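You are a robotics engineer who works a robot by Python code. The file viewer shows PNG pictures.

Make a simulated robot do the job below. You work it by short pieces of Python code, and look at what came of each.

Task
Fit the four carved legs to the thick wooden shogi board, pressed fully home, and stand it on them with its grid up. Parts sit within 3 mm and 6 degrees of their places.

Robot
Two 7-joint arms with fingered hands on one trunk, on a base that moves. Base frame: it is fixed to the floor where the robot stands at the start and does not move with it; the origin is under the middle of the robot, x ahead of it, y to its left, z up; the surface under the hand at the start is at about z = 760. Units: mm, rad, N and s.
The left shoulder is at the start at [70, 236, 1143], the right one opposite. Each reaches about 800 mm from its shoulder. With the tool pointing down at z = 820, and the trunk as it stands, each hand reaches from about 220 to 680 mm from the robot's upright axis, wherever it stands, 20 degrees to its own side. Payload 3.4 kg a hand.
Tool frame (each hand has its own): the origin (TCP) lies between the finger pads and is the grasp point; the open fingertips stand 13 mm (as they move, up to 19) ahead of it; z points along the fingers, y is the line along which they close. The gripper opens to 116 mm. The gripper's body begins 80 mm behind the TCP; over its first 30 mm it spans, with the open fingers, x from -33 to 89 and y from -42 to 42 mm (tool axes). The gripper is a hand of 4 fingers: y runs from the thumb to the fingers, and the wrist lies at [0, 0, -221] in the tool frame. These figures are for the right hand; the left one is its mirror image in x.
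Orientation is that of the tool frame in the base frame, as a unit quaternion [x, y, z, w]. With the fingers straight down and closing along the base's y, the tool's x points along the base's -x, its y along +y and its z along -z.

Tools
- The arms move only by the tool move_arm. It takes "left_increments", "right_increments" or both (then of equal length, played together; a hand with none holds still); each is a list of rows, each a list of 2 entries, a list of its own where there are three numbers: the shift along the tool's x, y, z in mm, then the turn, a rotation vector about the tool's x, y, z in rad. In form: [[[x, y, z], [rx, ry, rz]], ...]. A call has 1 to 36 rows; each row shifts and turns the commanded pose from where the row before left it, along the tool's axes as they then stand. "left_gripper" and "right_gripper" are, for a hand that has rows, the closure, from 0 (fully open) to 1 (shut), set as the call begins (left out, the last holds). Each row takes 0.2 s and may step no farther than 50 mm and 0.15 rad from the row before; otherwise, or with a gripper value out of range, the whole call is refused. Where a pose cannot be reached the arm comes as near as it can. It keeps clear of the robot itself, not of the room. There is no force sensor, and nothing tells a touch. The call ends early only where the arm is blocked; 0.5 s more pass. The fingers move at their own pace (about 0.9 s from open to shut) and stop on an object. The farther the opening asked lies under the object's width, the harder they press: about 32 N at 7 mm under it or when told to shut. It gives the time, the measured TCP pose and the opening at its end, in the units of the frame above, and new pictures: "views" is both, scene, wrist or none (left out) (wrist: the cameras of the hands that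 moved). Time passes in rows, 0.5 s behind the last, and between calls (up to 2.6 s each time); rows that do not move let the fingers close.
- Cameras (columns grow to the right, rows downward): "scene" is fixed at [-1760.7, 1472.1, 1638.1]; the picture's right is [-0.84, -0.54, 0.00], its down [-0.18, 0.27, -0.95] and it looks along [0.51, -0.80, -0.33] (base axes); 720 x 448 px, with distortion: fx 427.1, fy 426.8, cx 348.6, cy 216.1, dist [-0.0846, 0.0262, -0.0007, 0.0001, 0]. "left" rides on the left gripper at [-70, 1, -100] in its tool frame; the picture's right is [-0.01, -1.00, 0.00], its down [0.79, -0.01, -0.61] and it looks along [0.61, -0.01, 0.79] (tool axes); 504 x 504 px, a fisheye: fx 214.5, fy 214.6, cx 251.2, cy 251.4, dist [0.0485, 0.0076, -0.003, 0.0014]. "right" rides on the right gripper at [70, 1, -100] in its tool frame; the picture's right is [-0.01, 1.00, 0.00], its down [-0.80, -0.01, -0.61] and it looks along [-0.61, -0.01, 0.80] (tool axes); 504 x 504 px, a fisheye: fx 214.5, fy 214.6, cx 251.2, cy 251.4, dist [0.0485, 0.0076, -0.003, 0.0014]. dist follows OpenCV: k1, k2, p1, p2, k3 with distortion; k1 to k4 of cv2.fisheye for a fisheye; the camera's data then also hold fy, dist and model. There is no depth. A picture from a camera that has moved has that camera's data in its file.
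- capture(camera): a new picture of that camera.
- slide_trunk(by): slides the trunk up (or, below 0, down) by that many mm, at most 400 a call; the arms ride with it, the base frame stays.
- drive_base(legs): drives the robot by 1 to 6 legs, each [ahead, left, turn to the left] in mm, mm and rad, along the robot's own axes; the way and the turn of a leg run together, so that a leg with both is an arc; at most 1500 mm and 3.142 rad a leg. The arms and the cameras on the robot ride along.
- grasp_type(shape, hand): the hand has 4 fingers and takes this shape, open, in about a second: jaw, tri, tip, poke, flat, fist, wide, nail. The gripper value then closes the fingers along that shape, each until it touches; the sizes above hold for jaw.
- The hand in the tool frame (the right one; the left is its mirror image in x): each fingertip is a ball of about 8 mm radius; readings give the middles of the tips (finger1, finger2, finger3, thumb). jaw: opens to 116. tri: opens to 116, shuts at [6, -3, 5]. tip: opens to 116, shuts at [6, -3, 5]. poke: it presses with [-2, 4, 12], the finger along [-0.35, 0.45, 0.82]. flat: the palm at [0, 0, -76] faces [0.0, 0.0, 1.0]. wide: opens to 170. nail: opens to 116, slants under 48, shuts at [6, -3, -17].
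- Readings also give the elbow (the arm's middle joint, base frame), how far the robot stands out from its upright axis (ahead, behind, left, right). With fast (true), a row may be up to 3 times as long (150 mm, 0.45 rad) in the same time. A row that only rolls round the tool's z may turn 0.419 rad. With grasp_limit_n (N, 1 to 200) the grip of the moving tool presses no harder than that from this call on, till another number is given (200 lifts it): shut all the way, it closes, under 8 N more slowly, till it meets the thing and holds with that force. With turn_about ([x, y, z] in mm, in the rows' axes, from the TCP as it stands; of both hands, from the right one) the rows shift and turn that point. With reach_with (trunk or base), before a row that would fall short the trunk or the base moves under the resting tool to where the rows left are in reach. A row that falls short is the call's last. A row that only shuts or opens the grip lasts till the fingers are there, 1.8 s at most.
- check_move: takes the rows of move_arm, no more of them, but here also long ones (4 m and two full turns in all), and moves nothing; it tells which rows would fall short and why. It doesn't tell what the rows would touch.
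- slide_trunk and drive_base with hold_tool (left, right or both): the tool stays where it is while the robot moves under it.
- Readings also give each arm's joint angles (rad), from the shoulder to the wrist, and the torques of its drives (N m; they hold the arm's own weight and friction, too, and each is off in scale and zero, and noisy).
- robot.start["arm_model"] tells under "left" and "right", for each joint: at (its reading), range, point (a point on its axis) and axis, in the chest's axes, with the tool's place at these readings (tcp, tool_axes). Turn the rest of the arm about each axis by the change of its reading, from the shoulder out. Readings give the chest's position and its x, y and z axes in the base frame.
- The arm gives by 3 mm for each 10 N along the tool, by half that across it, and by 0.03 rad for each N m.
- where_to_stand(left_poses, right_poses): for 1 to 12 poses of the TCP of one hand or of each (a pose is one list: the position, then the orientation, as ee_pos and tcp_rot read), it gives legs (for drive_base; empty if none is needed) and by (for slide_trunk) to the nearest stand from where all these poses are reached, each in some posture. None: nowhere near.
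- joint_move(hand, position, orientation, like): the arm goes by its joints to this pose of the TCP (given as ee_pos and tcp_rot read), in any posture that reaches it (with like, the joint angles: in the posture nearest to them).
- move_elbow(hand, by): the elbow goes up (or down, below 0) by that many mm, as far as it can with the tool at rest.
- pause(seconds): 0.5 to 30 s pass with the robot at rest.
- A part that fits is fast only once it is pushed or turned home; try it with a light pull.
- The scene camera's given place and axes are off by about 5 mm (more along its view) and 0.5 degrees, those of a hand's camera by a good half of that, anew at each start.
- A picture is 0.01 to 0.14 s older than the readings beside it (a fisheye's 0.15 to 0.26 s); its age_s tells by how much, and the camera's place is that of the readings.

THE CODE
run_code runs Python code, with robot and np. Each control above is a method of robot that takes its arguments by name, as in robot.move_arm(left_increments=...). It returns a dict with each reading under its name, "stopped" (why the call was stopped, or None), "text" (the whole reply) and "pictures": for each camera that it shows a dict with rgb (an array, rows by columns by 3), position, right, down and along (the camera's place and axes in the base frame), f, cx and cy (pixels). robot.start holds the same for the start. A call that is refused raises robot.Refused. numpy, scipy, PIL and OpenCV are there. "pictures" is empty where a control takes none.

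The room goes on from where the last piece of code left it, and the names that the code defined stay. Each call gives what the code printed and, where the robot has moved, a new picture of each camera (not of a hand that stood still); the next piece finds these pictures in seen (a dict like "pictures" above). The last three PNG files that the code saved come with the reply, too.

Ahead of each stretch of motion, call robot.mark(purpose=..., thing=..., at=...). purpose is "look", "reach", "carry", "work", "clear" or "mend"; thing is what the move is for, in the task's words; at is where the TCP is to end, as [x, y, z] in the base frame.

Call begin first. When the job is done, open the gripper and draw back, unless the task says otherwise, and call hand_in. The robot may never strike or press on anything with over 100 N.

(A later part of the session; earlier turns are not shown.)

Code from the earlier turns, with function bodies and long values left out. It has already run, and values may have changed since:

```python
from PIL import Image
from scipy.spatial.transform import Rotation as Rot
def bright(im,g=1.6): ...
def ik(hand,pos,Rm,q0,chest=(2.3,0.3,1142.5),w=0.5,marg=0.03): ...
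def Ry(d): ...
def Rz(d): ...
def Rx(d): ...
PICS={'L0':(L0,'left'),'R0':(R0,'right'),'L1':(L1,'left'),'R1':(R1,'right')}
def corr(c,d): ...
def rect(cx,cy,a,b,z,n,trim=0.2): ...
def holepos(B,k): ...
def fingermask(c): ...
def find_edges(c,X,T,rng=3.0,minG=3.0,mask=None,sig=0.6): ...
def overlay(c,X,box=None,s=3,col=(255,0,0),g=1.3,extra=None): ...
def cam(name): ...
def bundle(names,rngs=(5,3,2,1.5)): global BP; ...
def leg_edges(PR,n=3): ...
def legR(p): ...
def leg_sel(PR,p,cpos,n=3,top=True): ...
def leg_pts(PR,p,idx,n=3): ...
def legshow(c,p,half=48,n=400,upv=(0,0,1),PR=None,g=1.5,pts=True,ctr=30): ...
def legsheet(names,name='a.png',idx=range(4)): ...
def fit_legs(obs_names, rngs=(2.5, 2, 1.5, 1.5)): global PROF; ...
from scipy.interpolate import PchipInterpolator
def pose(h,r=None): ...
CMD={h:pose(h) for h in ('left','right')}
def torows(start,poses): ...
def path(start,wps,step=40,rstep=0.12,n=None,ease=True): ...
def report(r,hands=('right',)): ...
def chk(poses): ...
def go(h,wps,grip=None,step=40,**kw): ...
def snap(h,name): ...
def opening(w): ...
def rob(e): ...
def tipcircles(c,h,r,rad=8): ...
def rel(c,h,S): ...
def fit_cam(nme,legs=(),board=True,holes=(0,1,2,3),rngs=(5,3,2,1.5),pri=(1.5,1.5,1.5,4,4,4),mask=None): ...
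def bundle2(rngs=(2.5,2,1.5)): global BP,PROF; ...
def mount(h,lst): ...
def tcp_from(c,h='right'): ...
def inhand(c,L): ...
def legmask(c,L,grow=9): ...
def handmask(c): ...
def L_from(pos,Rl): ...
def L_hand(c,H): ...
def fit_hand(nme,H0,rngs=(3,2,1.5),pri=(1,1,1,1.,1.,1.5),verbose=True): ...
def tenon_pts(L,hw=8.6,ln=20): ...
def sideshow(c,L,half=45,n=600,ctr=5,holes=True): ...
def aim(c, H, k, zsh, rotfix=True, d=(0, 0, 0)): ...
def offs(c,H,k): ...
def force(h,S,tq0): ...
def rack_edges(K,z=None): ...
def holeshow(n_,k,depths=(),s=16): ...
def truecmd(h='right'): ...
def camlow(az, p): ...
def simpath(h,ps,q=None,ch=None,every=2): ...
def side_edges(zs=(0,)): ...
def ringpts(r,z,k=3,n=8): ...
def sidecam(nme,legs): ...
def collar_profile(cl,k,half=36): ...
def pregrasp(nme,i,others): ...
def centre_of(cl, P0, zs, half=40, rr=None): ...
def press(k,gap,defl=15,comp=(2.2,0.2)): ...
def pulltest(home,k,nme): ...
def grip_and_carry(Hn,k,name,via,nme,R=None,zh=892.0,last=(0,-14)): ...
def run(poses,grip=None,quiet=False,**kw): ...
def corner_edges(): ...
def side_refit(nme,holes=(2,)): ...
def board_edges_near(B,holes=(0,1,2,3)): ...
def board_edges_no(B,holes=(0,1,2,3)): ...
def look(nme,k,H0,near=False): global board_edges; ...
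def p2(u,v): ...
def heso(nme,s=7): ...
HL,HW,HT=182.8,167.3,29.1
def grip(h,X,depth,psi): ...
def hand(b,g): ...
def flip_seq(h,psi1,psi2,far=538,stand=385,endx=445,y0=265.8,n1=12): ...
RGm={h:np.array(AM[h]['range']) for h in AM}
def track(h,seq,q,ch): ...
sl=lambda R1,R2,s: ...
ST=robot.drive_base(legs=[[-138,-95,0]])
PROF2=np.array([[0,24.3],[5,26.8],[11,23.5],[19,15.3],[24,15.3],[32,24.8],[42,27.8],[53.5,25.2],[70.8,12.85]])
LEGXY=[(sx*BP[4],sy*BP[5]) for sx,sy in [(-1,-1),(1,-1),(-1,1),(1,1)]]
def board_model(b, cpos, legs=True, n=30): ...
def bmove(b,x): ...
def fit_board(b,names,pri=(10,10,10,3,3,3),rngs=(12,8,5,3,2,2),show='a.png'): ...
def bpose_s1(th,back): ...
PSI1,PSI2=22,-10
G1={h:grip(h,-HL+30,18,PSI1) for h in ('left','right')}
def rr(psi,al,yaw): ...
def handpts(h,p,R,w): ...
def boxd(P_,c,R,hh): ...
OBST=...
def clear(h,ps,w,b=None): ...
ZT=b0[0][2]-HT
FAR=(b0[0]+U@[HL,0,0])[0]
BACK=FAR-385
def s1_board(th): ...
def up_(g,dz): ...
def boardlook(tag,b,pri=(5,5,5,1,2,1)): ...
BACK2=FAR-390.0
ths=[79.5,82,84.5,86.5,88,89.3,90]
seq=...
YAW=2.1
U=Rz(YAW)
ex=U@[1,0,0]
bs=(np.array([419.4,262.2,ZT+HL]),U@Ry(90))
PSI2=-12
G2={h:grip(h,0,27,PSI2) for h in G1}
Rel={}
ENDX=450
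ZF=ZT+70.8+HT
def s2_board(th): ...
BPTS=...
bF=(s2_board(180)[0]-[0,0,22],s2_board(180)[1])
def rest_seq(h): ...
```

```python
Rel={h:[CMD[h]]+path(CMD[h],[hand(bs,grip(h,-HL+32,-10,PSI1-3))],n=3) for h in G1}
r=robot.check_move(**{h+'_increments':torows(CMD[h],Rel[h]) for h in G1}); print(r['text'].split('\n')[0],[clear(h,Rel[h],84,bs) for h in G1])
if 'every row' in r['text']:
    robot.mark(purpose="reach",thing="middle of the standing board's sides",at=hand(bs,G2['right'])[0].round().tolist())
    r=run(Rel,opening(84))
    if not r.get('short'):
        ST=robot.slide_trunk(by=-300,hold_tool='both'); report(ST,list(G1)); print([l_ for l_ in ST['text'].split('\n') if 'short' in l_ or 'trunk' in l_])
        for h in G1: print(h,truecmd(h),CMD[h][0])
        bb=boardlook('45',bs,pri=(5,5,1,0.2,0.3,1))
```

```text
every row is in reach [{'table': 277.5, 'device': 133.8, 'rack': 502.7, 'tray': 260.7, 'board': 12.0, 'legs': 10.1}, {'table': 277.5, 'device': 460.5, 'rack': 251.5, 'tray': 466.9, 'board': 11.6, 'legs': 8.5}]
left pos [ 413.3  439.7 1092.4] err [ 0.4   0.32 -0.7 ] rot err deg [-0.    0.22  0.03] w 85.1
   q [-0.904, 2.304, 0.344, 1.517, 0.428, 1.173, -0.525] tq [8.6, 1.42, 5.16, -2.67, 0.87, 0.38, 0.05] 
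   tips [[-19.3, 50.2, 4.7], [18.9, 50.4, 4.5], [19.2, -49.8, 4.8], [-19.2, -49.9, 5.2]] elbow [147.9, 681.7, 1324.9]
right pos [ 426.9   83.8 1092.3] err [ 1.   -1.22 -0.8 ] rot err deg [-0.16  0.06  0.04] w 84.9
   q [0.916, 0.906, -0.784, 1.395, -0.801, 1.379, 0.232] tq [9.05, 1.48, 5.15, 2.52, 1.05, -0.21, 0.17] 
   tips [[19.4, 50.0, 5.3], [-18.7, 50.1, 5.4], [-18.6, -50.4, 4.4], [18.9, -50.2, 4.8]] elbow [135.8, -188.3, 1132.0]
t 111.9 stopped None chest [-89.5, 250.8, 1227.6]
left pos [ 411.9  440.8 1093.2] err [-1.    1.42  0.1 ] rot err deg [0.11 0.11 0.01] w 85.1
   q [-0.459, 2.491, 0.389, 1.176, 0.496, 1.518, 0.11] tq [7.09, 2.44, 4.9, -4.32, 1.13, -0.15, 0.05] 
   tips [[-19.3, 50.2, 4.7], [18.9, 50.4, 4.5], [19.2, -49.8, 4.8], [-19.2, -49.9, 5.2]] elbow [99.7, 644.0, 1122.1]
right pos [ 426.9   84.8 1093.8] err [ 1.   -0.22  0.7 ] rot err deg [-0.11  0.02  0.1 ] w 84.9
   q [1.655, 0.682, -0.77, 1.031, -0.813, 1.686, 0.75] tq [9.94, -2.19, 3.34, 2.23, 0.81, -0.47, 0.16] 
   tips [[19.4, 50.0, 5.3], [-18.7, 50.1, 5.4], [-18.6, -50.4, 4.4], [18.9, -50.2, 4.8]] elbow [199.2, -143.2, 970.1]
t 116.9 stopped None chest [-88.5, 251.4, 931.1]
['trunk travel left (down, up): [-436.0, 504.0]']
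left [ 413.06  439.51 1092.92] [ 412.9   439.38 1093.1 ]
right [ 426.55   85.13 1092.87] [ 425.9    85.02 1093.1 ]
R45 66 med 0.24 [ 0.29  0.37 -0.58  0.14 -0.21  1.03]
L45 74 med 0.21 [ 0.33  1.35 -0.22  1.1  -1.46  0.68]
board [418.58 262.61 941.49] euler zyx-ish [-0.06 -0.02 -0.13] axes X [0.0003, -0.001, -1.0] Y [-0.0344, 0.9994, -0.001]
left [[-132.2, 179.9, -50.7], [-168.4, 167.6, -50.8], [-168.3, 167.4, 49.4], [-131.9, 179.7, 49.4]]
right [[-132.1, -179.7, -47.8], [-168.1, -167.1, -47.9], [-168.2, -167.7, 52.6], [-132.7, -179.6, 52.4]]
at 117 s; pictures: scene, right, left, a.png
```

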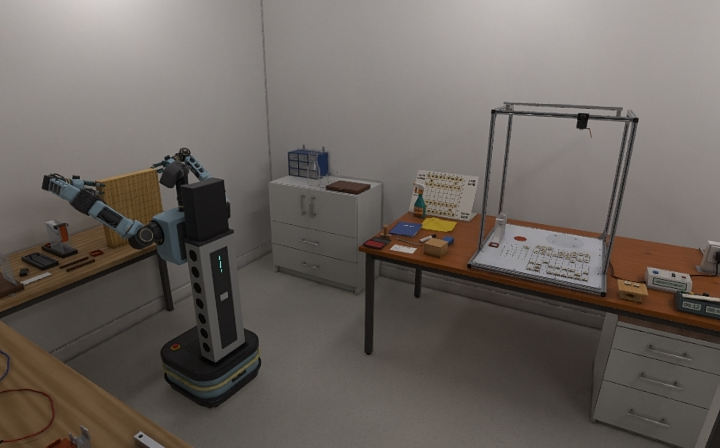

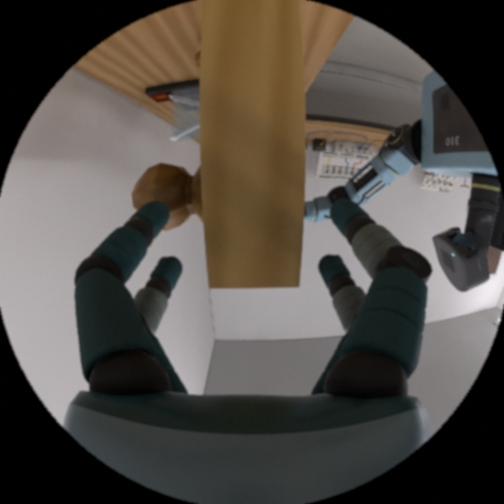

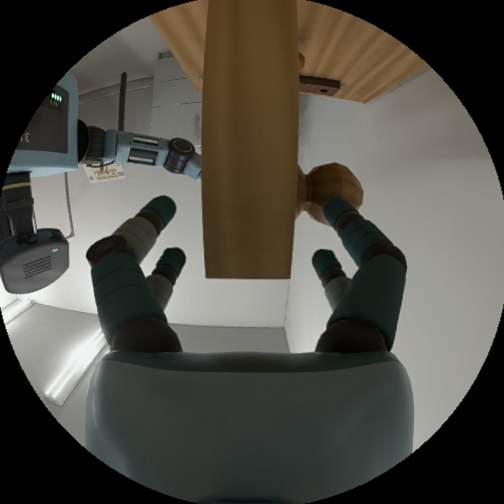

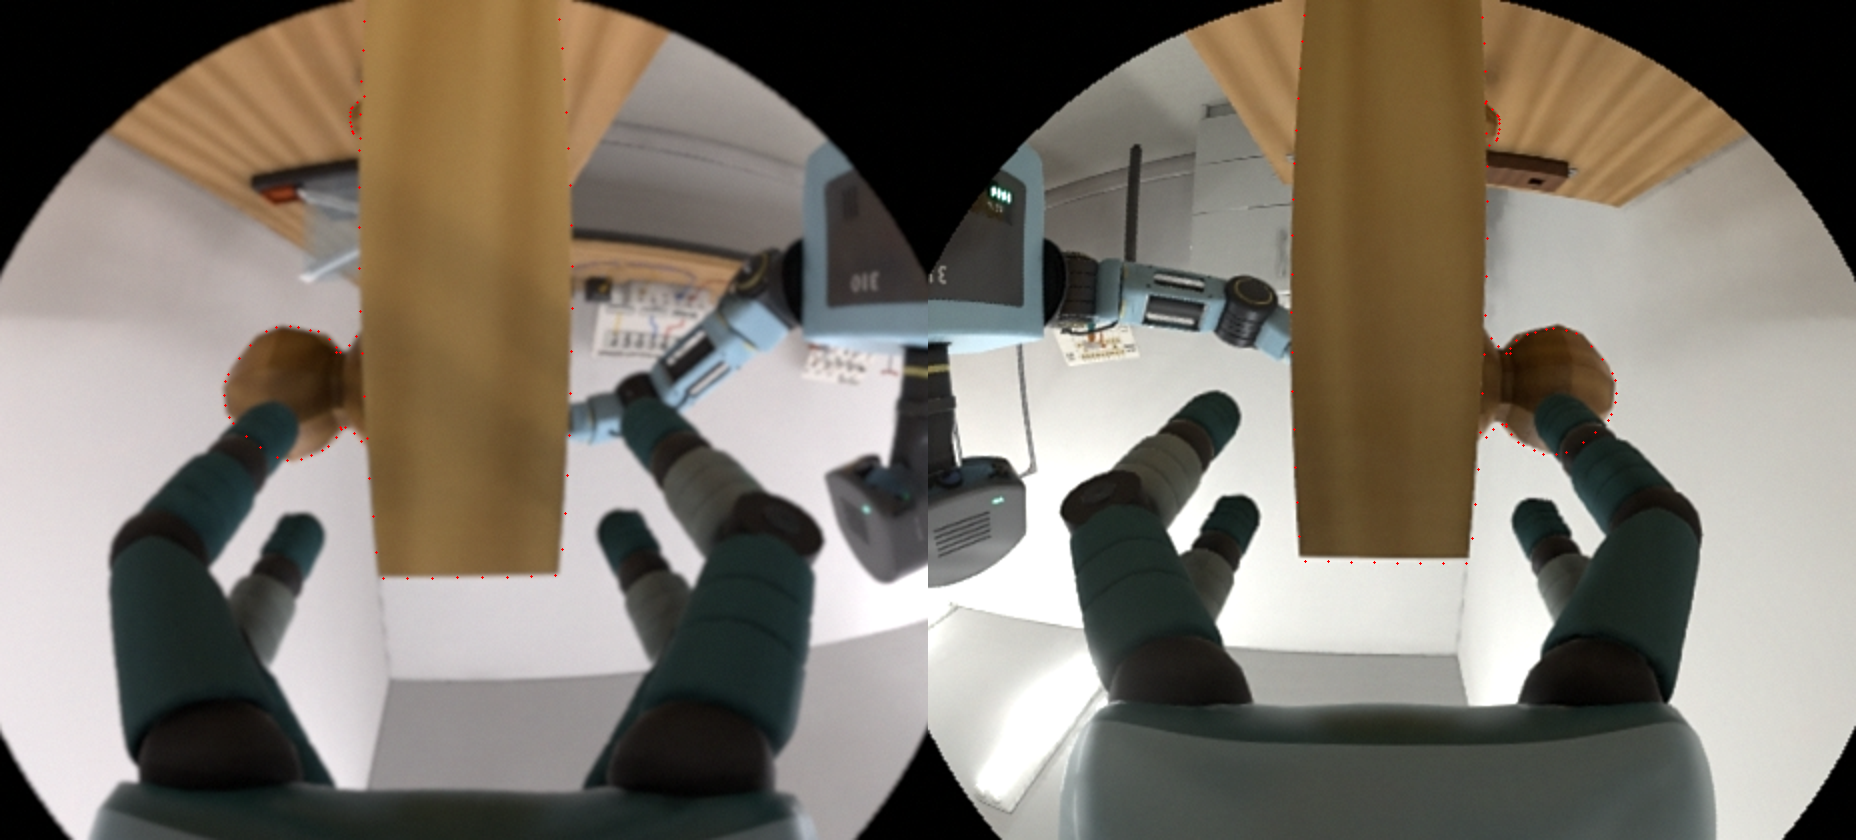

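```python
YAW=2.0; U=Rz(YAW); ex=U@[1,0,0]; ey=U@[0,1,0]; bs=(np.array([419.0,262.5,ZT+HL]),U@Ry(90)); bF=(s2_board(180)[0]-[0,0,22],s2_board(180)[1])
Dn={h:path(CMD[h],[hand(bs,grip(h,-95,-7,5)),hand(bs,grip(h,-22,4,PSI2+2)),hand(bs,G2[h])],n=8) for h in G1}
print([clear(h,Dn[h],84,bs) for h in G1])
full={h:Dn[h]+[hand(s2_board(t),G2[h]) for t in range(90,181,10)]+[hand(bF,G2[h])] for h in G1}
r=robot.check_move(**{h+'_increments':torows(CMD[h],full[h]) for h in G1}); print(r['text'].split('\nleft fingertips')[0])
if 'every row' in r['text']:
    run(Dn); bb=boardlook('46',bs,pri=(3,3,1,0.2,0.3,0.5))
```

```text
[{'table': 71.0, 'device': 29.9, 'rack': 415.5, 'tray': 54.0, 'board': 12.3, 'legs': 23.6}, {'table': 71.0, 'device': 417.8, 'rack': 59.3, 'tray': 372.8, 'board': 11.9, 'legs': 23.6}]
every row is in reach
left pos [416.1 403.7 942. ] err [ 2.    0.99 -0.3 ] rot err deg [-0.22 -0.09 -0.09] w 85.1
   q [-0.946, 2.218, 0.581, 1.567, 0.775, 1.309, -0.532] tq [8.53, 1.92, 6.35, -2.32, 0.97, 0.3, 0.06] 
   tips [[-19.3, 50.2, 4.7], [18.9, 50.4, 4.5], [19.2, -49.8, 4.8], [-19.2, -49.9, 5.2]] elbow [137.5, 696.0, 1014.9]
right pos [424.  122.8 943. ] err [0.1  0.51 0.7 ] rot err deg [-0.    0.06  0.14] w 84.9
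   q [0.831, 0.763, -0.541, 1.468, -0.482, 1.234, 0.297] tq [9.23, 1.8, 4.45, 2.78, 1.06, -0.19, 0.17] 
   tips [[19.4, 50.0, 5.3], [-18.7, 50.1, 5.4], [-18.6, -50.4, 4.4], [18.9, -50.2, 4.8]] elbow [146.2, -164.4, 811.1]
t 119.2 stopped None chest [-88.6, 251.5, 931.1]
R46 65 med 0.21 [-0.12 -0.3  -0.02  0.74 -1.73  1.71]
L46 55 med 0.15 [-0.02  0.06  0.28  1.65 -1.97  1.39]
board [418.48 262.05 942.28] euler zyx-ish [ 0.02  0.01 -0.1 ] axes X [-0.0002, 0.0004, -1.0] Y [-0.0332, 0.9994, 0.0004]
left [[18.3, 133.0, -47.8], [-19.0, 141.3, -48.1], [-19.5, 141.0, 52.1], [17.9, 132.5, 52.3]]
right [[17.1, -130.3, -49.2], [-20.2, -138.2, -49.2], [-19.8, -138.7, 51.3], [16.8, -130.5, 51.0]]
at 119 s; pictures: scene, right, left, a.png
```

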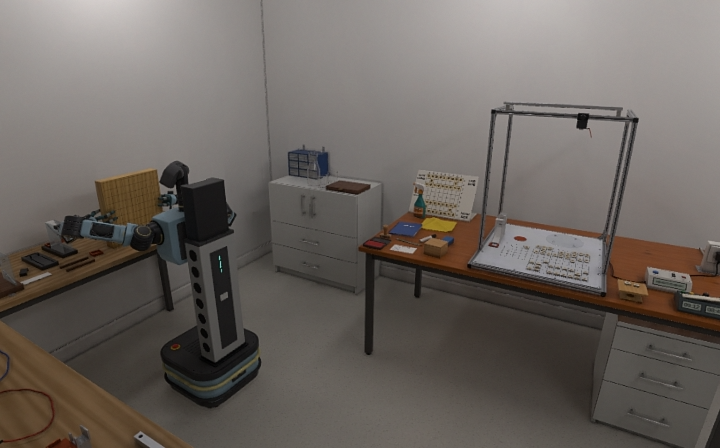

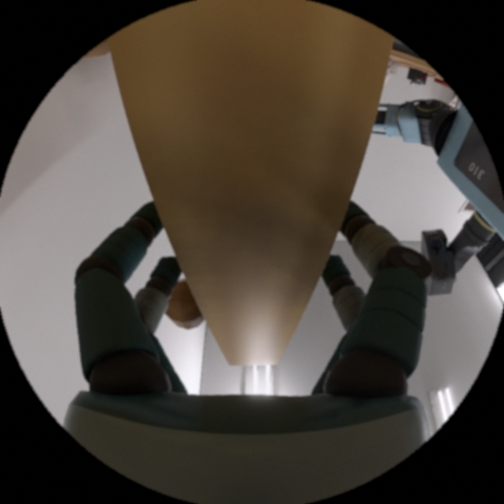

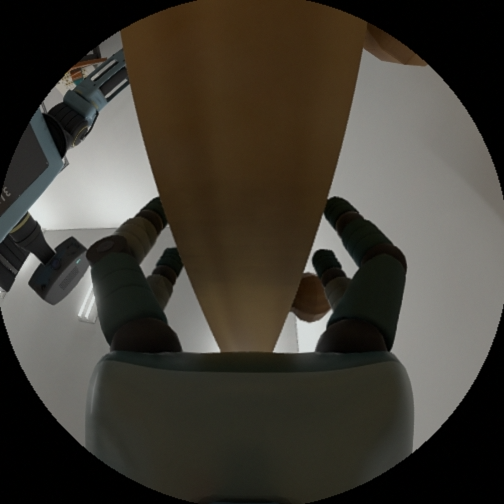

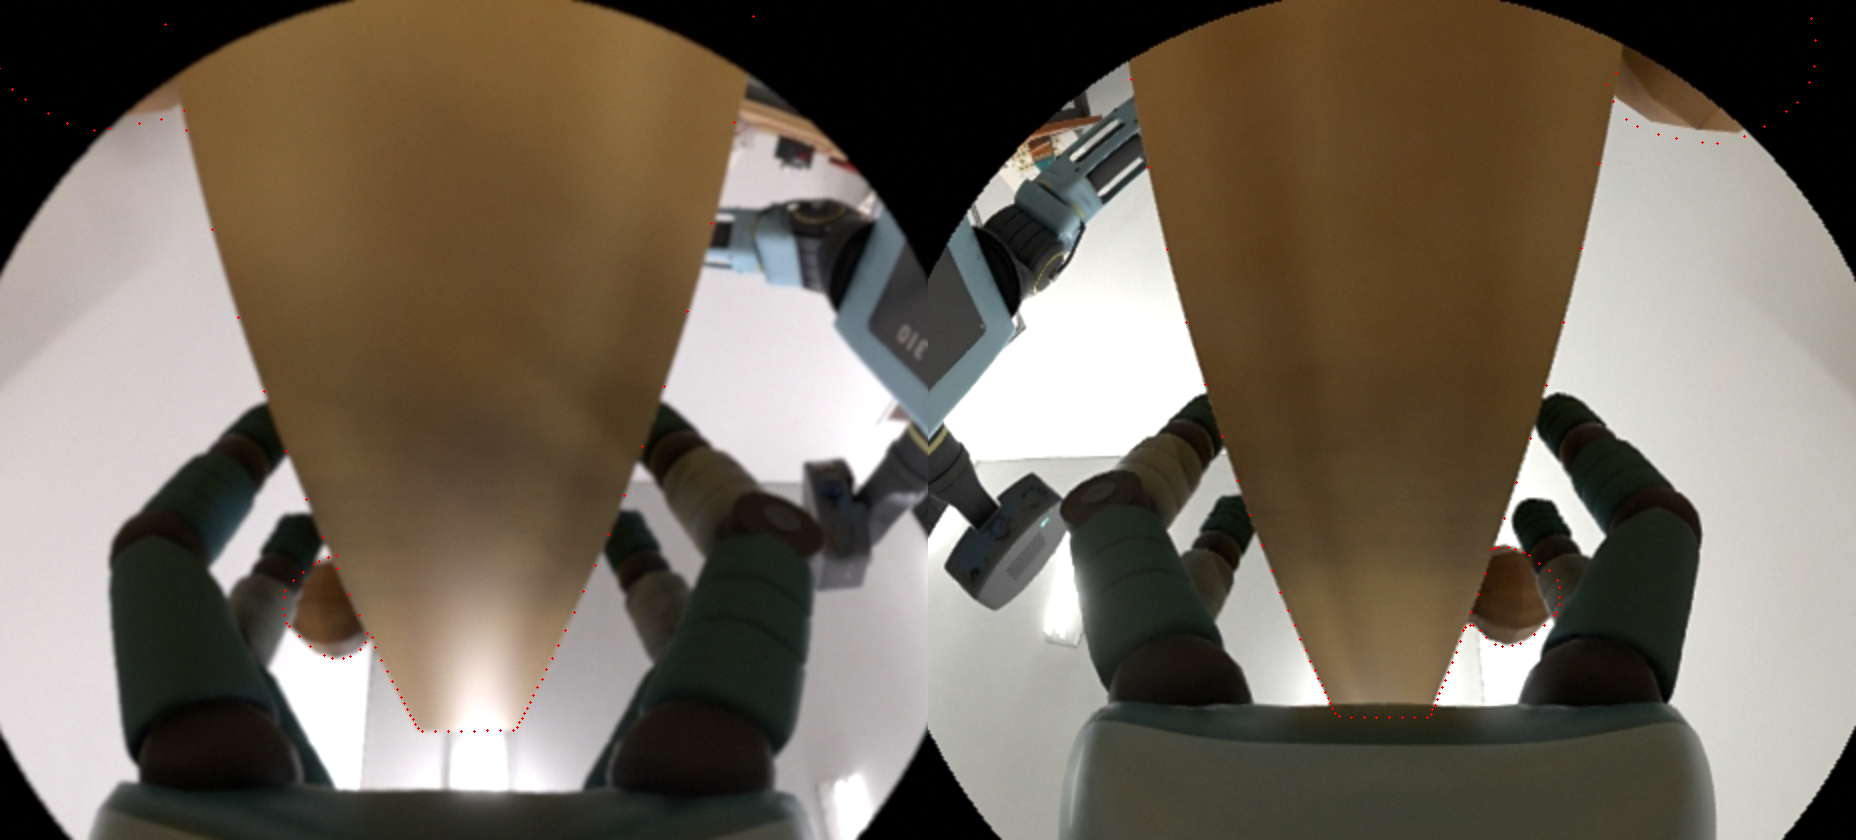

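```python
robot.mark(purpose="reach",thing="middle of the standing board's sides",at=hand(bs,G2['right'])[0].round().tolist())
ST=robot.move_elbow(hand='right',by=90); report(ST,['right']); print(truecmd('right'),CMD['right'][0])
full={h:[hand(s2_board(t),G2[h]) for t in range(90,181,10)]+[hand(bF,G2[h])] for h in G1}
r=robot.check_move(**{h+'_increments':torows(CMD[h],full[h]) for h in G1}); print(r['text'].split('\nleft fingertips')[0])
if 'every row' in r['text']:
    TQF={h:ST[h+'_joint torques'] for h in G1}
    run({'left':[(CMD['left'][0]-ex*1.5,CMD['left'][1])],'right':[CMD['right']]},1.0)
    G2c={h:(bs[1].T@(CMD[h][0]-bs[0]),bs[1].T@CMD[h][1]) for h in G1}
    snap('right','R47'); snap('left','L47')
    robot.mark(purpose="carry",thing="shogi board, over onto its legs",at=hand(bF,G2['right'])[0].round().tolist())
    run({h:[hand((bs[0]+[0,0,dz],bs[1]),G2c[h]) for dz in (3,8,13,17)] for h in G1})
    for h in G1: print(h,'force by hand',force(h,ST,TQF[h]))
    bb=boardlook('48',(bs[0]+[0,0,13],bs[1]),pri=(4,4,6,1,1,1))
    Image.fromarray(np.hstack([np.dstack([PICS[a][0]['rgb'][...,0],PICS[b][0]['rgb'][...,0],PICS[b][0]['rgb'][...,0]]) for a,b in (('R47','R48'),('L47','L48'))])).resize((1764,882)).save('b.png')
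```

```text
right pos [424.4 122.6 943. ] err [0.5  0.31 0.7 ] rot err deg [ 0.17  0.14 -0.03] w 84.9
   q [1.309, 0.997, -1.302, 1.468, 0.073, 1.162, -0.059] tq [9.28, 0.04, 5.89, 1.39, 1.15, -0.06, 0.12] 
   tips [[19.4, 50.0, 5.3], [-18.7, 50.1, 5.4], [-18.6, -50.4, 4.4], [18.9, -50.2, 4.8]] elbow [143.4, -198.0, 890.2]
t 120.6 stopped None chest [-90.5, 250.1, 927.6]
[424.29 122.58 942.7 ] [423.9  122.29 942.3 ]
every row is in reach
left pos [413.9 401.7 942.5] err [ 1.3  -0.96  0.2 ] rot err deg [-0.06 -0.13  0.09] w 69.6
   q [-0.935, 2.211, 0.578, 1.578, 0.771, 1.302, -0.531] tq [8.14, 1.11, 6.37, -1.78, 0.95, 0.38, 0.07] 
   tips [[-18.6, 41.6, 5.1], [19.5, 43.0, 5.0], [19.1, -41.1, 4.8], [-18.7, -43.3, 5.5]] elbow [133.1, 695.9, 1013.0]
right pos [424.4 122.8 943.1] err [0.5  0.51 0.8 ] rot err deg [0.11 0.08 0.02] w 68.5
   q [1.309, 0.997, -1.302, 1.468, 0.072, 1.162, -0.058] tq [8.71, -0.7, 6.16, 1.2, 1.1, -0.01, 0.14] 
   tips [[18.7, 42.2, 4.8], [-19.8, 42.1, 4.6], [-18.3, -40.5, 3.8], [19.2, -41.9, 5.1]] elbow [143.4, -198.0, 890.2]
t 121.4 stopped None chest [-90.5, 250.2, 927.7]
left pos [415.7 401.5 955.5] err [ 3.1  -1.16 -3.8 ] rot err deg [ 0.23  0.12 -0.34] w 51.3
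   q [-0.887, 2.199, 0.574, 1.595, 0.763, 1.288, -0.492] tq [13.78, 0.52, 14.66, -4.31, 6.07, 1.93, -0.01] 
   tips [[-18.9, 33.8, 4.8], [18.9, 34.8, 5.0], [19.1, -33.3, 4.3], [-19.7, -32.3, 4.5]] elbow [128.3, 698.6, 1018.2]
right pos [425.5 122.5 954.5] err [ 1.6   0.21 -4.8 ] rot err deg [-0.01  0.29  0.16] w 49.7
   q [1.332, 1.004, -1.29, 1.482, 0.068, 1.154, -0.024] tq [14.61, 0.31, 14.72, 1.11, 5.79, -0.07, 0.09] 
   tips [[18.9, 35.9, 5.0], [-18.7, 36.0, 5.8], [-19.0, -31.6, 3.6], [19.3, -31.1, 4.9]] elbow [145.0, -197.8, 896.2]
t 122.9 stopped None chest [-87.3, 251.1, 928.3]
left force by hand [13.87 -3.7  13.97 -2.88 -0.65 -1.97]
right force by hand [-0.8  -2.71 13.28  2.97 -0.24 -0.38]
R48 60 med 0.17 [ 0.14 -0.35  0.53 -0.53 -1.11  0.97]
L48 54 med 0.17 [ 0.21 -0.31  0.52 -0.24 -1.11  0.46]
board [418.29 262.12 947.46] euler zyx-ish [0.45 0.76 0.1 ] axes X [-0.0132, 0.0078, -0.9999] Y [-0.0367, 0.9993, 0.0083]
left [[10.9, 131.0, -31.2], [-26.1, 138.8, -32.6], [-26.9, 139.0, 35.5], [11.0, 130.6, 34.9]]
right [[9.6, -131.1, -33.8], [-27.4, -137.8, -34.2], [-27.8, -140.0, 33.4], [9.5, -131.0, 33.2]]
at 123 s; pictures: scene, right, left, a.png, b.png
```

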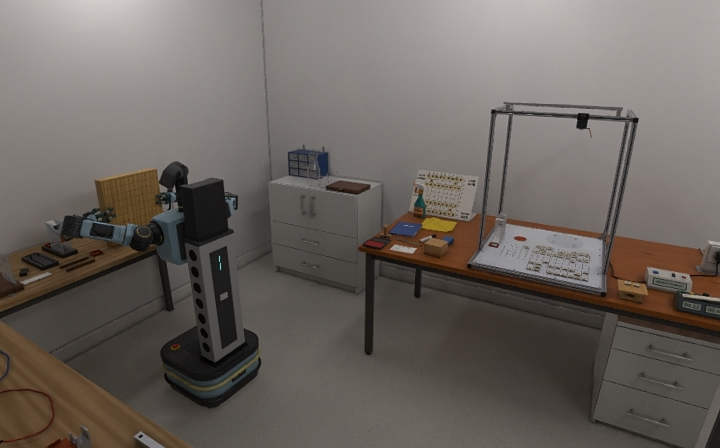

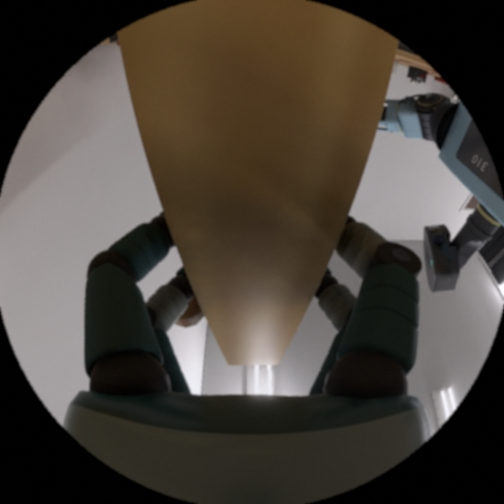

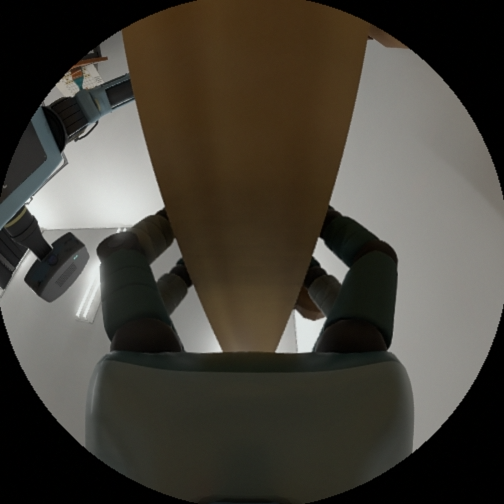

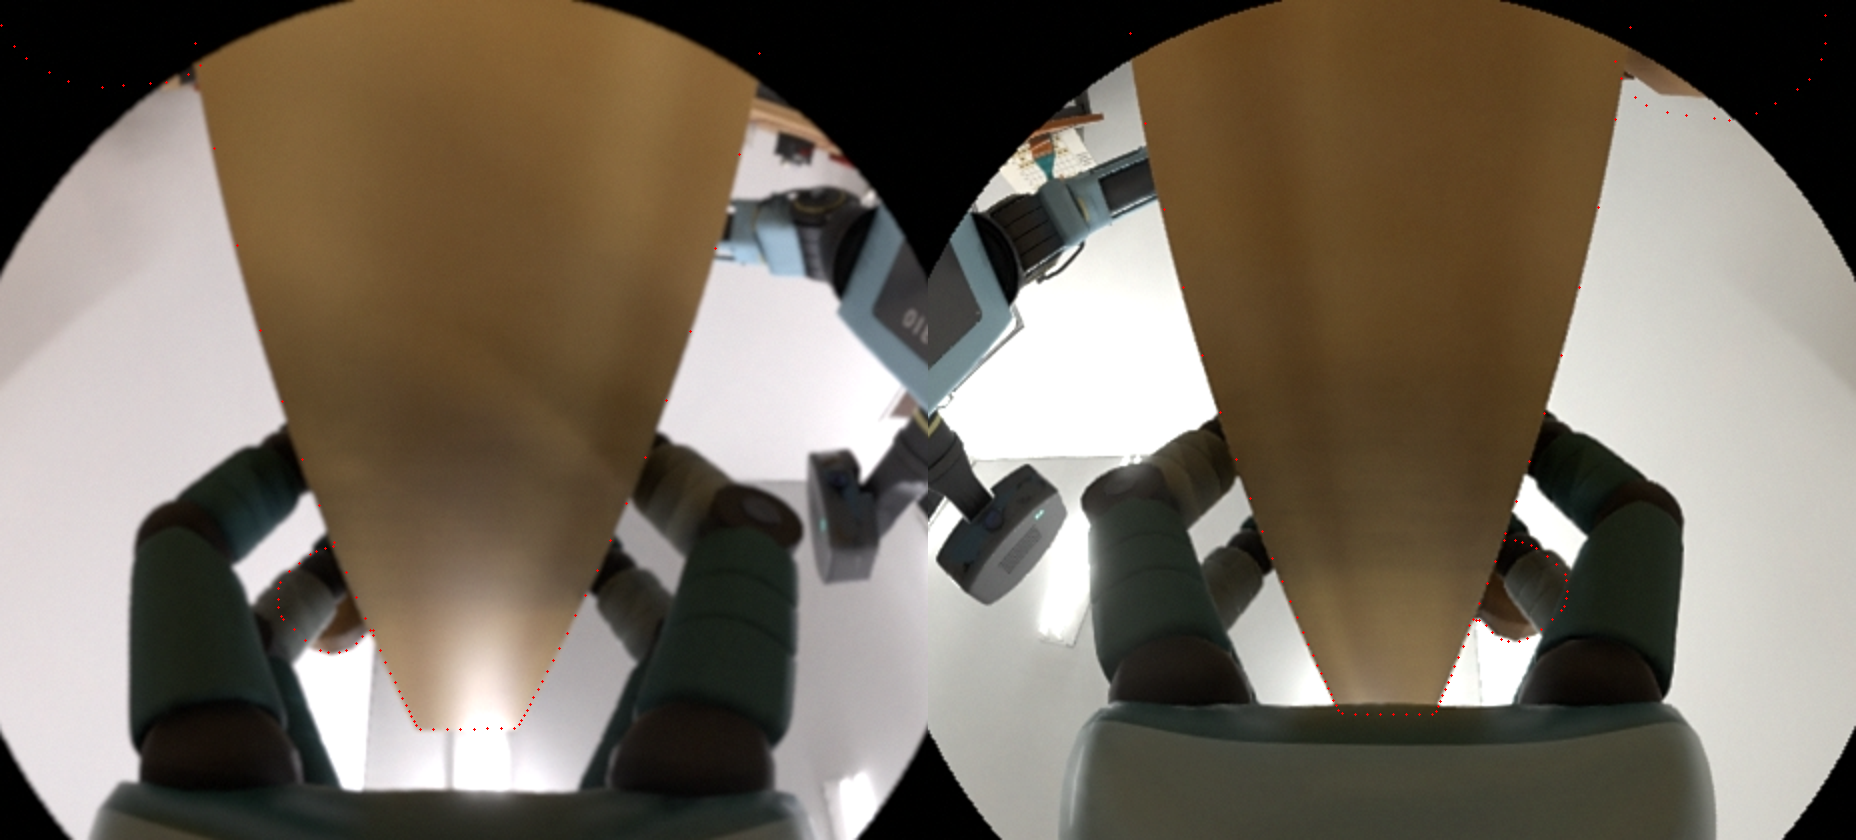

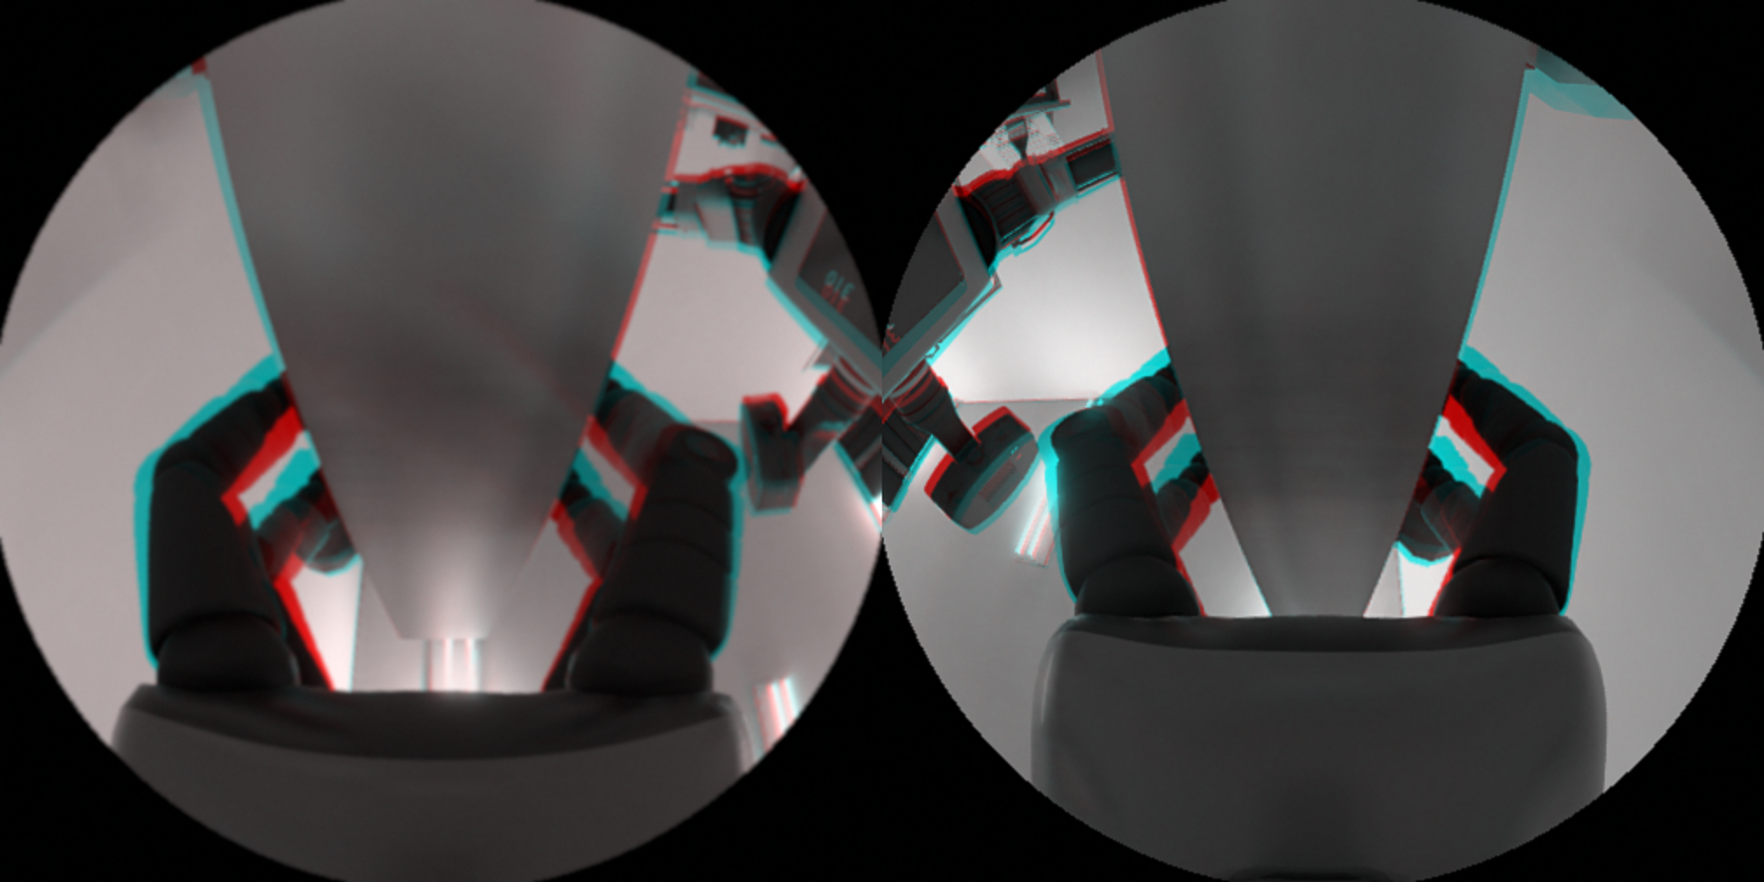

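```python
run({h:[up_(CMD[h],dz) for dz in (4,9,12)] for h in G1})
for h in G1: print(h,'force by hand',force(h,ST,TQF[h]))
bb2=boardlook('49',(bb[0]+[0,0,12],bb[1]),pri=(4,4,6,1,1,1))
def diffshow(pairs): Image.fromarray(np.hstack([bright(np.dstack([PICS[a][0]['rgb'][...,0],PICS[b][0]['rgb'][...,0],PICS[b][0]['rgb'][...,0]]),1.3) for a,b in pairs])).resize((1764,882),Image.BICUBIC).save('b.png')
diffshow((('R48','R49'),('L48','L49')))
```

```text
left pos [417.2 402.3 969.6] err [ 4.6  -0.36 -1.7 ] rot err deg [ 0.12  0.11 -0.46] w 51.3
   q [-0.857, 2.201, 0.578, 1.59, 0.764, 1.285, -0.457] tq [13.42, 0.89, 14.78, -4.35, 6.11, 1.78, -0.13] 
   tips [[-18.9, 33.8, 4.8], [18.9, 34.8, 5.0], [19.1, -33.3, 4.3], [-19.7, -32.3, 4.5]] elbow [123.1, 699.4, 1021.8]
right pos [428.2 122.7 969.2] err [ 4.3   0.41 -2.1 ] rot err deg [0.17 0.24 0.1 ] w 50.1
   q [1.375, 1.005, -1.306, 1.482, 0.08, 1.145, -0.002] tq [15.09, 0.27, 14.55, 1.31, 5.81, -0.14, 0.08] 
   tips [[18.9, 35.9, 5.0], [-18.7, 36.0, 5.8], [-19.0, -31.6, 3.6], [19.3, -31.1, 4.9]] elbow [144.6, -201.9, 902.8]
t 124.1 stopped None chest [-85.4, 252.9, 928.4]
left force by hand [15.73 -4.96 13.35 -3.15 -0.87 -2.36]
right force by hand [-1.87 -1.92 14.02  2.68 -0.13 -0.52]
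R49 62 med 0.22 [ 0.28 -0.66  0.31 -0.24 -2.32  1.69]
L49 53 med 0.19 [ 0.1  -0.45  0.56  0.15 -2.3   1.69]
board [420.13 262.2  960.63] euler zyx-ish [-0.04 -0.11  0.01] axes X [-0.0112, 0.0071, -0.9999] Y [-0.0369, 0.9993, 0.0076]
left [[9.8, 131.8, -31.6], [-27.1, 139.7, -32.8], [-27.8, 139.7, 35.3], [10.1, 131.3, 34.5]]
right [[8.1, -130.9, -33.0], [-28.9, -137.8, -33.3], [-29.2, -140.0, 34.3], [8.0, -130.9, 34.0]]
at 124 s; pictures: scene, right, left, a.png, b.png
```

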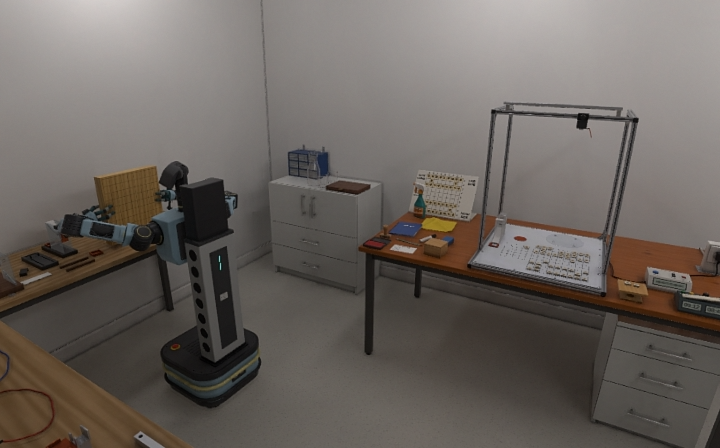

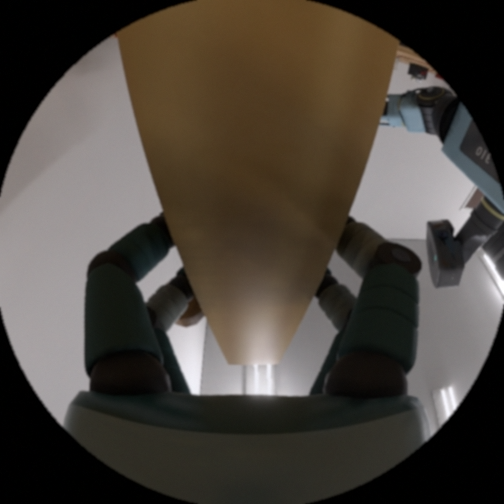

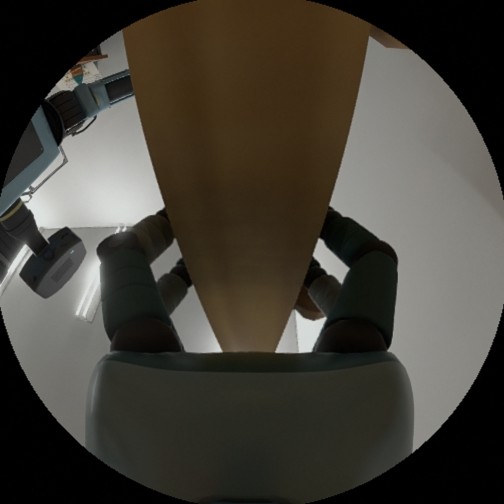

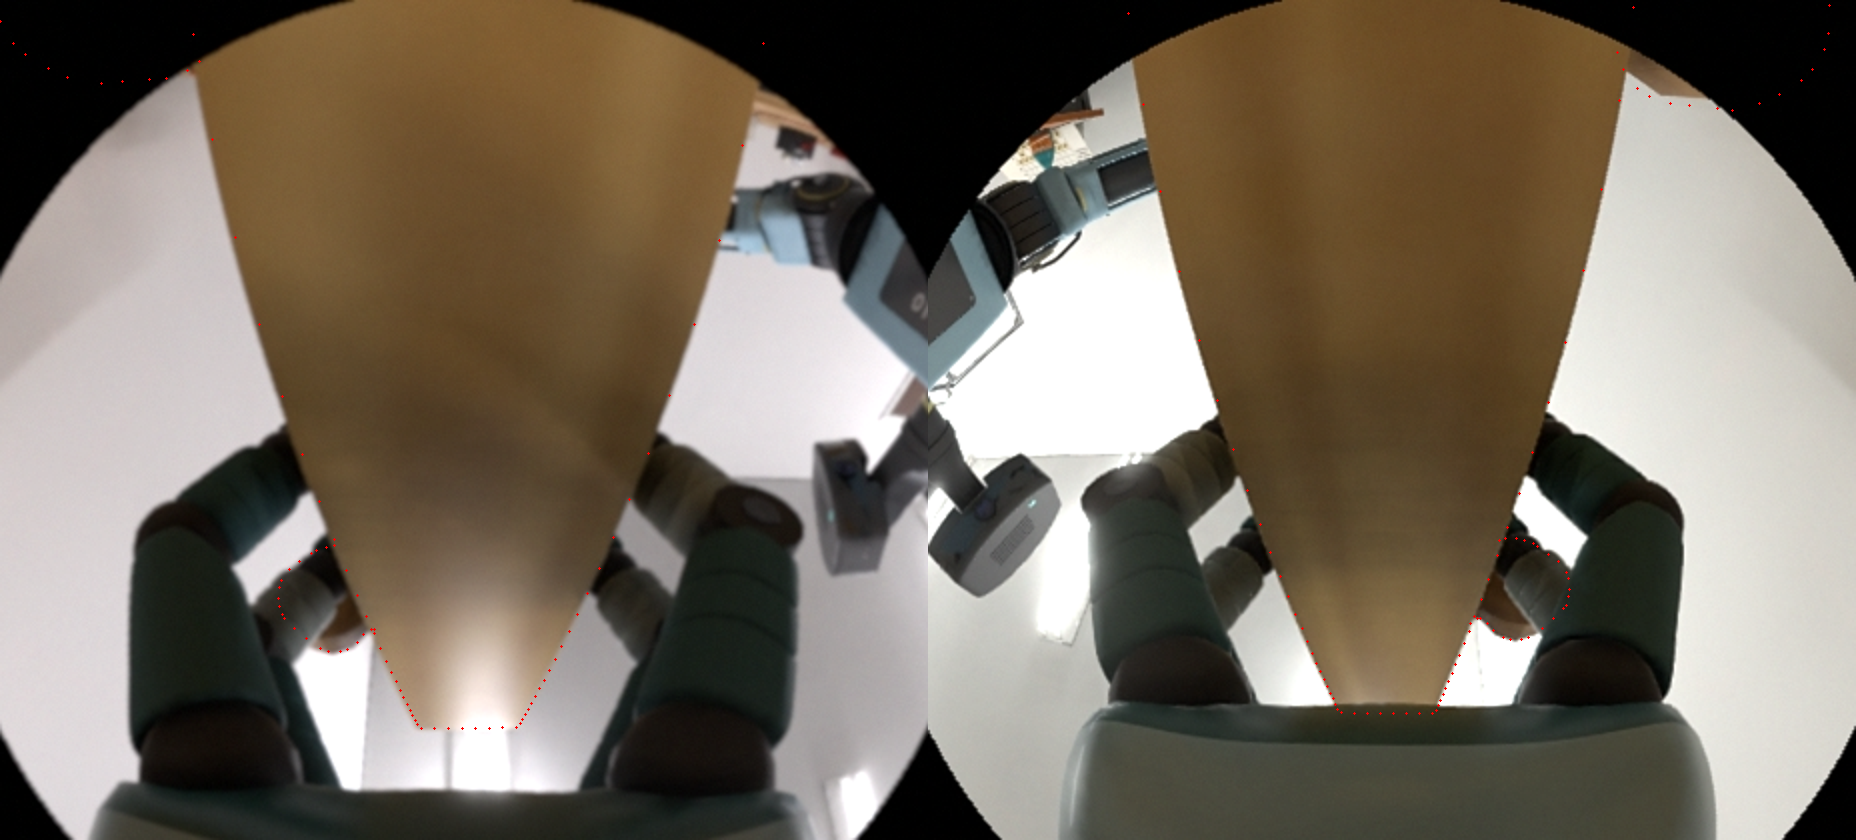

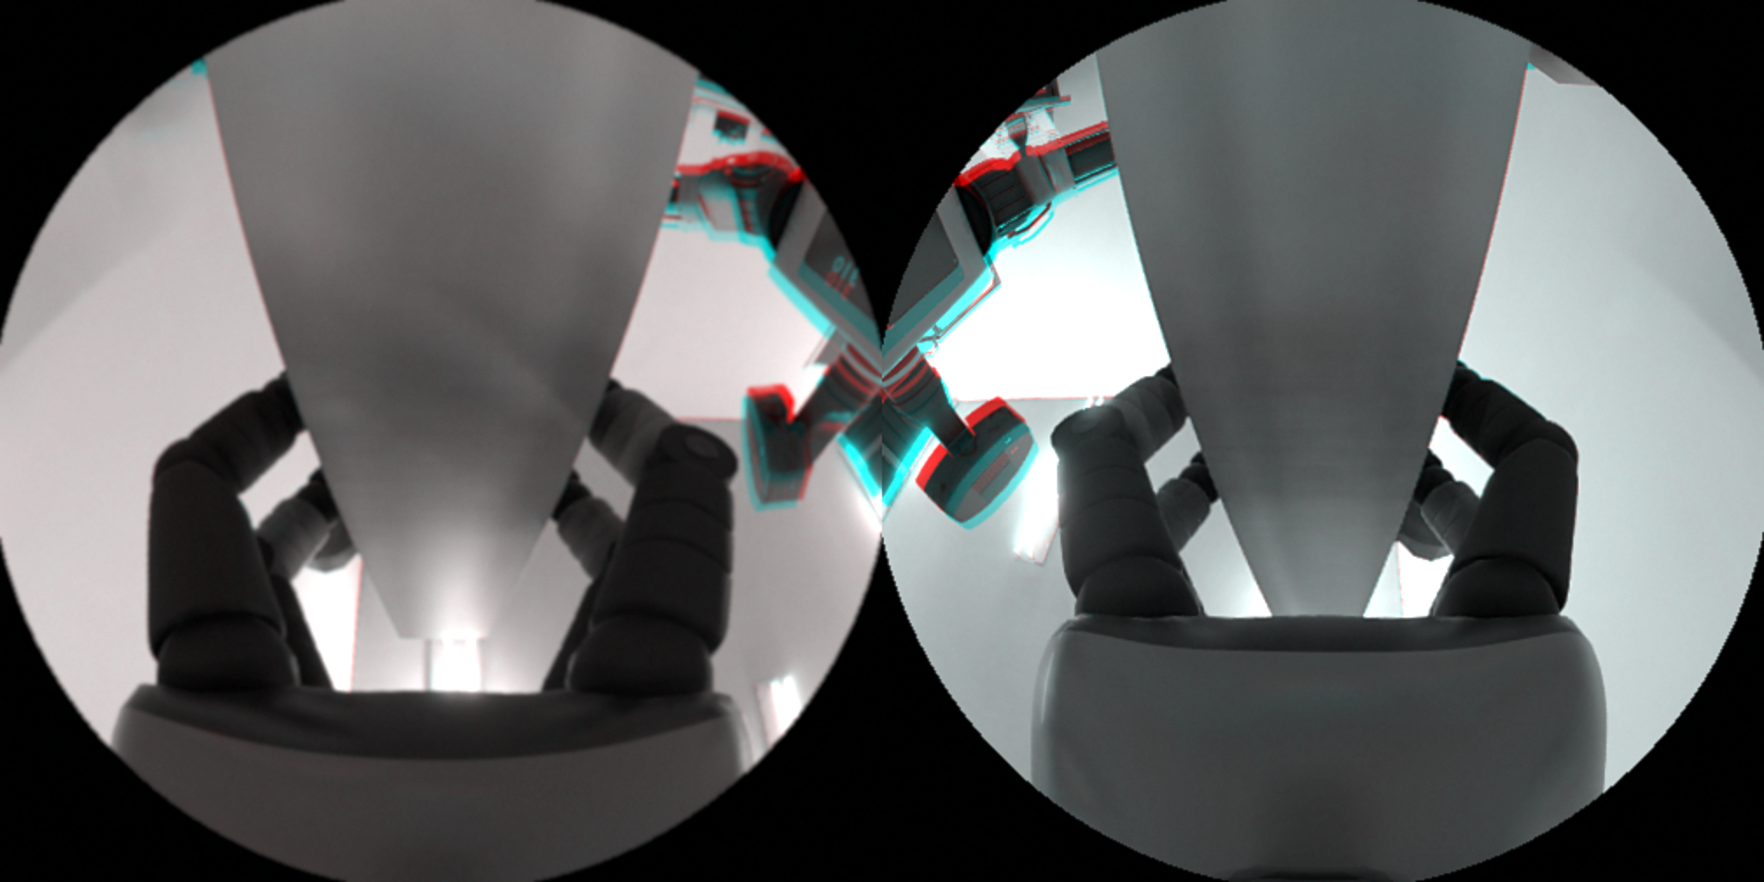

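```python
c0=np.array([bb2[0][0]-4.3,262.4,962.6]); R0=U@Ry(90.3)   # commanded-equivalent board pose (measured minus load offset)
G3={h:(R0.T@(CMD[h][0]-c0),R0.T@CMD[h][1]) for h in G1}
for h in G3: print(h,G3[h][0],np.degrees(Rot.from_matrix(G3[h][1]@G2[h][1].T).as_rotvec()), G2[h][0])
print('bs',bs[0],'ENDX',ENDX, 'BPTS',BPTS.shape)
def s3_board(th):
    s=(th-90.3)/89.7
    z=PchipInterpolator([90.3,100,118,140,160,180],[c0[2],c0[2]+1,c0[2]-1,ZT+HL+8,ZT+166,ZF+24])(th)
    c=c0+ex*(ENDX-c0[0])*s*s; return np.array([c[0],c[1],float(z)]),U@Ry(th)
N=24; v=np.ones(N); v[0]=v[-1]=0.35; v[1]=v[-2]=0.7; ths=90.3+np.cumsum(v)/v.sum()*89.7
B3=[s3_board(t) for t in ths]
for t,b in zip(ths,B3):
    W=BPTS@b[1].T+b[0]
    print(round(t,1),b[0].round(1),'low',round(W[:,2].min()-ZT,1),'xmin',W[:,0].min().round(),'xmax',W[:,0].max().round(),{k:round(float(boxd(W,*o).min())) for k,o in OBST.items()})
P3={h:[hand(b,G3[h]) for b in B3] for h in G1}
for h in G1: print(h,clear(h,P3[h],52))
r=chk(P3)
```

```text
left [ -8.71 140.29   1.63] [-0.  -0.3  0. ] [  0.  140.3   0. ]
right [  -8.72 -140.31    3.13] [-0.  -0.3  0. ] [   0.  -140.3    0. ]
bs [419.  262.5 942.3] ENDX 450 BPTS (80, 3)
91.7 [415.8 262.4 962.8] low 19.8 xmin 375.0 xmax 524.0 {'table': 19, 'device': 140, 'rack': 102, 'tray': 51}
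94.6 [415.9 262.4 963.2] low 19.2 xmin 367.0 xmax 530.0 {'table': 19, 'device': 144, 'rack': 102, 'tray': 51}
98.6 [416.1 262.4 963.6] low 19.0 xmin 354.0 xmax 540.0 {'table': 18, 'device': 151, 'rack': 102, 'tray': 51}
102.7 [416.5 262.4 963.5] low 19.3 xmin 342.0 xmax 548.0 {'table': 19, 'device': 158, 'rack': 102, 'tray': 52}
106.7 [417.  262.4 963.3] low 20.3 xmin 331.0 xmax 557.0 {'table': 20, 'device': 166, 'rack': 102, 'tray': 52}
110.8 [417.6 262.5 962.8] low 22.0 xmin 320.0 xmax 564.0 {'table': 22, 'device': 174, 'rack': 102, 'tray': 53}
114.9 [418.4 262.5 962.1] low 24.5 xmin 309.0 xmax 572.0 {'table': 24, 'device': 182, 'rack': 102, 'tray': 54}
118.9 [419.3 262.5 961.4] low 27.8 xmin 300.0 xmax 578.0 {'table': 27, 'device': 189, 'rack': 103, 'tray': 55}
123.0 [420.4 262.6 960.2] low 27.7 xmin 291.0 xmax 584.0 {'table': 27, 'device': 192, 'rack': 103, 'tray': 60}
127.0 [421.6 262.6 958.5] low 27.3 xmin 282.0 xmax 589.0 {'table': 27, 'device': 194, 'rack': 103, 'tray': 66}
131.1 [422.9 262.6 956.3] low 25.8 xmin 275.0 xmax 594.0 {'table': 25, 'device': 190, 'rack': 104, 'tray': 72}
135.2 [424.4 262.7 953.7] low 24.9 xmin 268.0 xmax 598.0 {'table': 24, 'device': 186, 'rack': 104, 'tray': 80}
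139.2 [426.  262.8 950.9] low 24.5 xmin 263.0 xmax 601.0 {'table': 24, 'device': 176, 'rack': 105, 'tray': 88}
143.3 [427.7 262.8 947.6] low 24.4 xmin 258.0 xmax 603.0 {'table': 24, 'device': 166, 'rack': 107, 'tray': 96}
147.3 [429.6 262.9 943.3] low 24.3 xmin 254.0 xmax 606.0 {'table': 24, 'device': 156, 'rack': 108, 'tray': 103}
151.4 [431.7 263.  938.2] low 24.1 xmin 252.0 xmax 612.0 {'table': 24, 'device': 147, 'rack': 110, 'tray': 110}
155.4 [433.8 263.  932.4] low 24.0 xmin 250.0 xmax 618.0 {'table': 24, 'device': 139, 'rack': 112, 'tray': 111}
159.5 [436.2 263.1 926.3] low 24.3 xmin 249.0 xmax 623.0 {'table': 24, 'device': 132, 'rack': 115, 'tray': 111}
163.6 [438.6 263.2 919.5] low 24.7 xmin 249.0 xmax 628.0 {'table': 24, 'device': 128, 'rack': 118, 'tray': 111}
167.6 [441.2 263.3 911.8] low 24.8 xmin 251.0 xmax 632.0 {'table': 24, 'device': 127, 'rack': 120, 'tray': 112}
171.7 [443.9 263.4 903.2] low 24.7 xmin 253.0 xmax 635.0 {'table': 24, 'device': 127, 'rack': 122, 'tray': 113}
175.7 [446.8 263.5 893.9] low 24.4 xmin 257.0 xmax 637.0 {'table': 24, 'device': 127, 'rack': 124, 'tray': 114}
178.6 [448.9 263.6 887. ] low 24.1 xmin 260.0 xmax 638.0 {'table': 24, 'device': 127, 'rack': 125, 'tray': 114}
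180.0 [450.  263.6 883.4] low 24.0 xmin 261.0 xmax 639.0 {'table': 24, 'device': 127, 'rack': 122, 'tray': 114}
left {'table': 57.3, 'device': 31.8, 'rack': 397.1, 'tray': 61.1}
right {'table': 55.8, 'device': 419.9, 'rack': 47.8, 'tray': 348.0}
every row is in reach
left fingertips at the last pose, as now bent (base frame): [[437.0, 395.0, 916.0], [474.0, 404.0, 916.0], [474.0, 405.0, 849.0], [437.0, 396.0, 850.0]]
right fingertips at the last pose, as now bent (base frame): [[446.0, 132.0, 916.0], [484.0, 125.0, 916.0], [484.0, 124.0, 849.0], [447.0, 131.0, 849.0]]
at 124 s; pictures: scene
```

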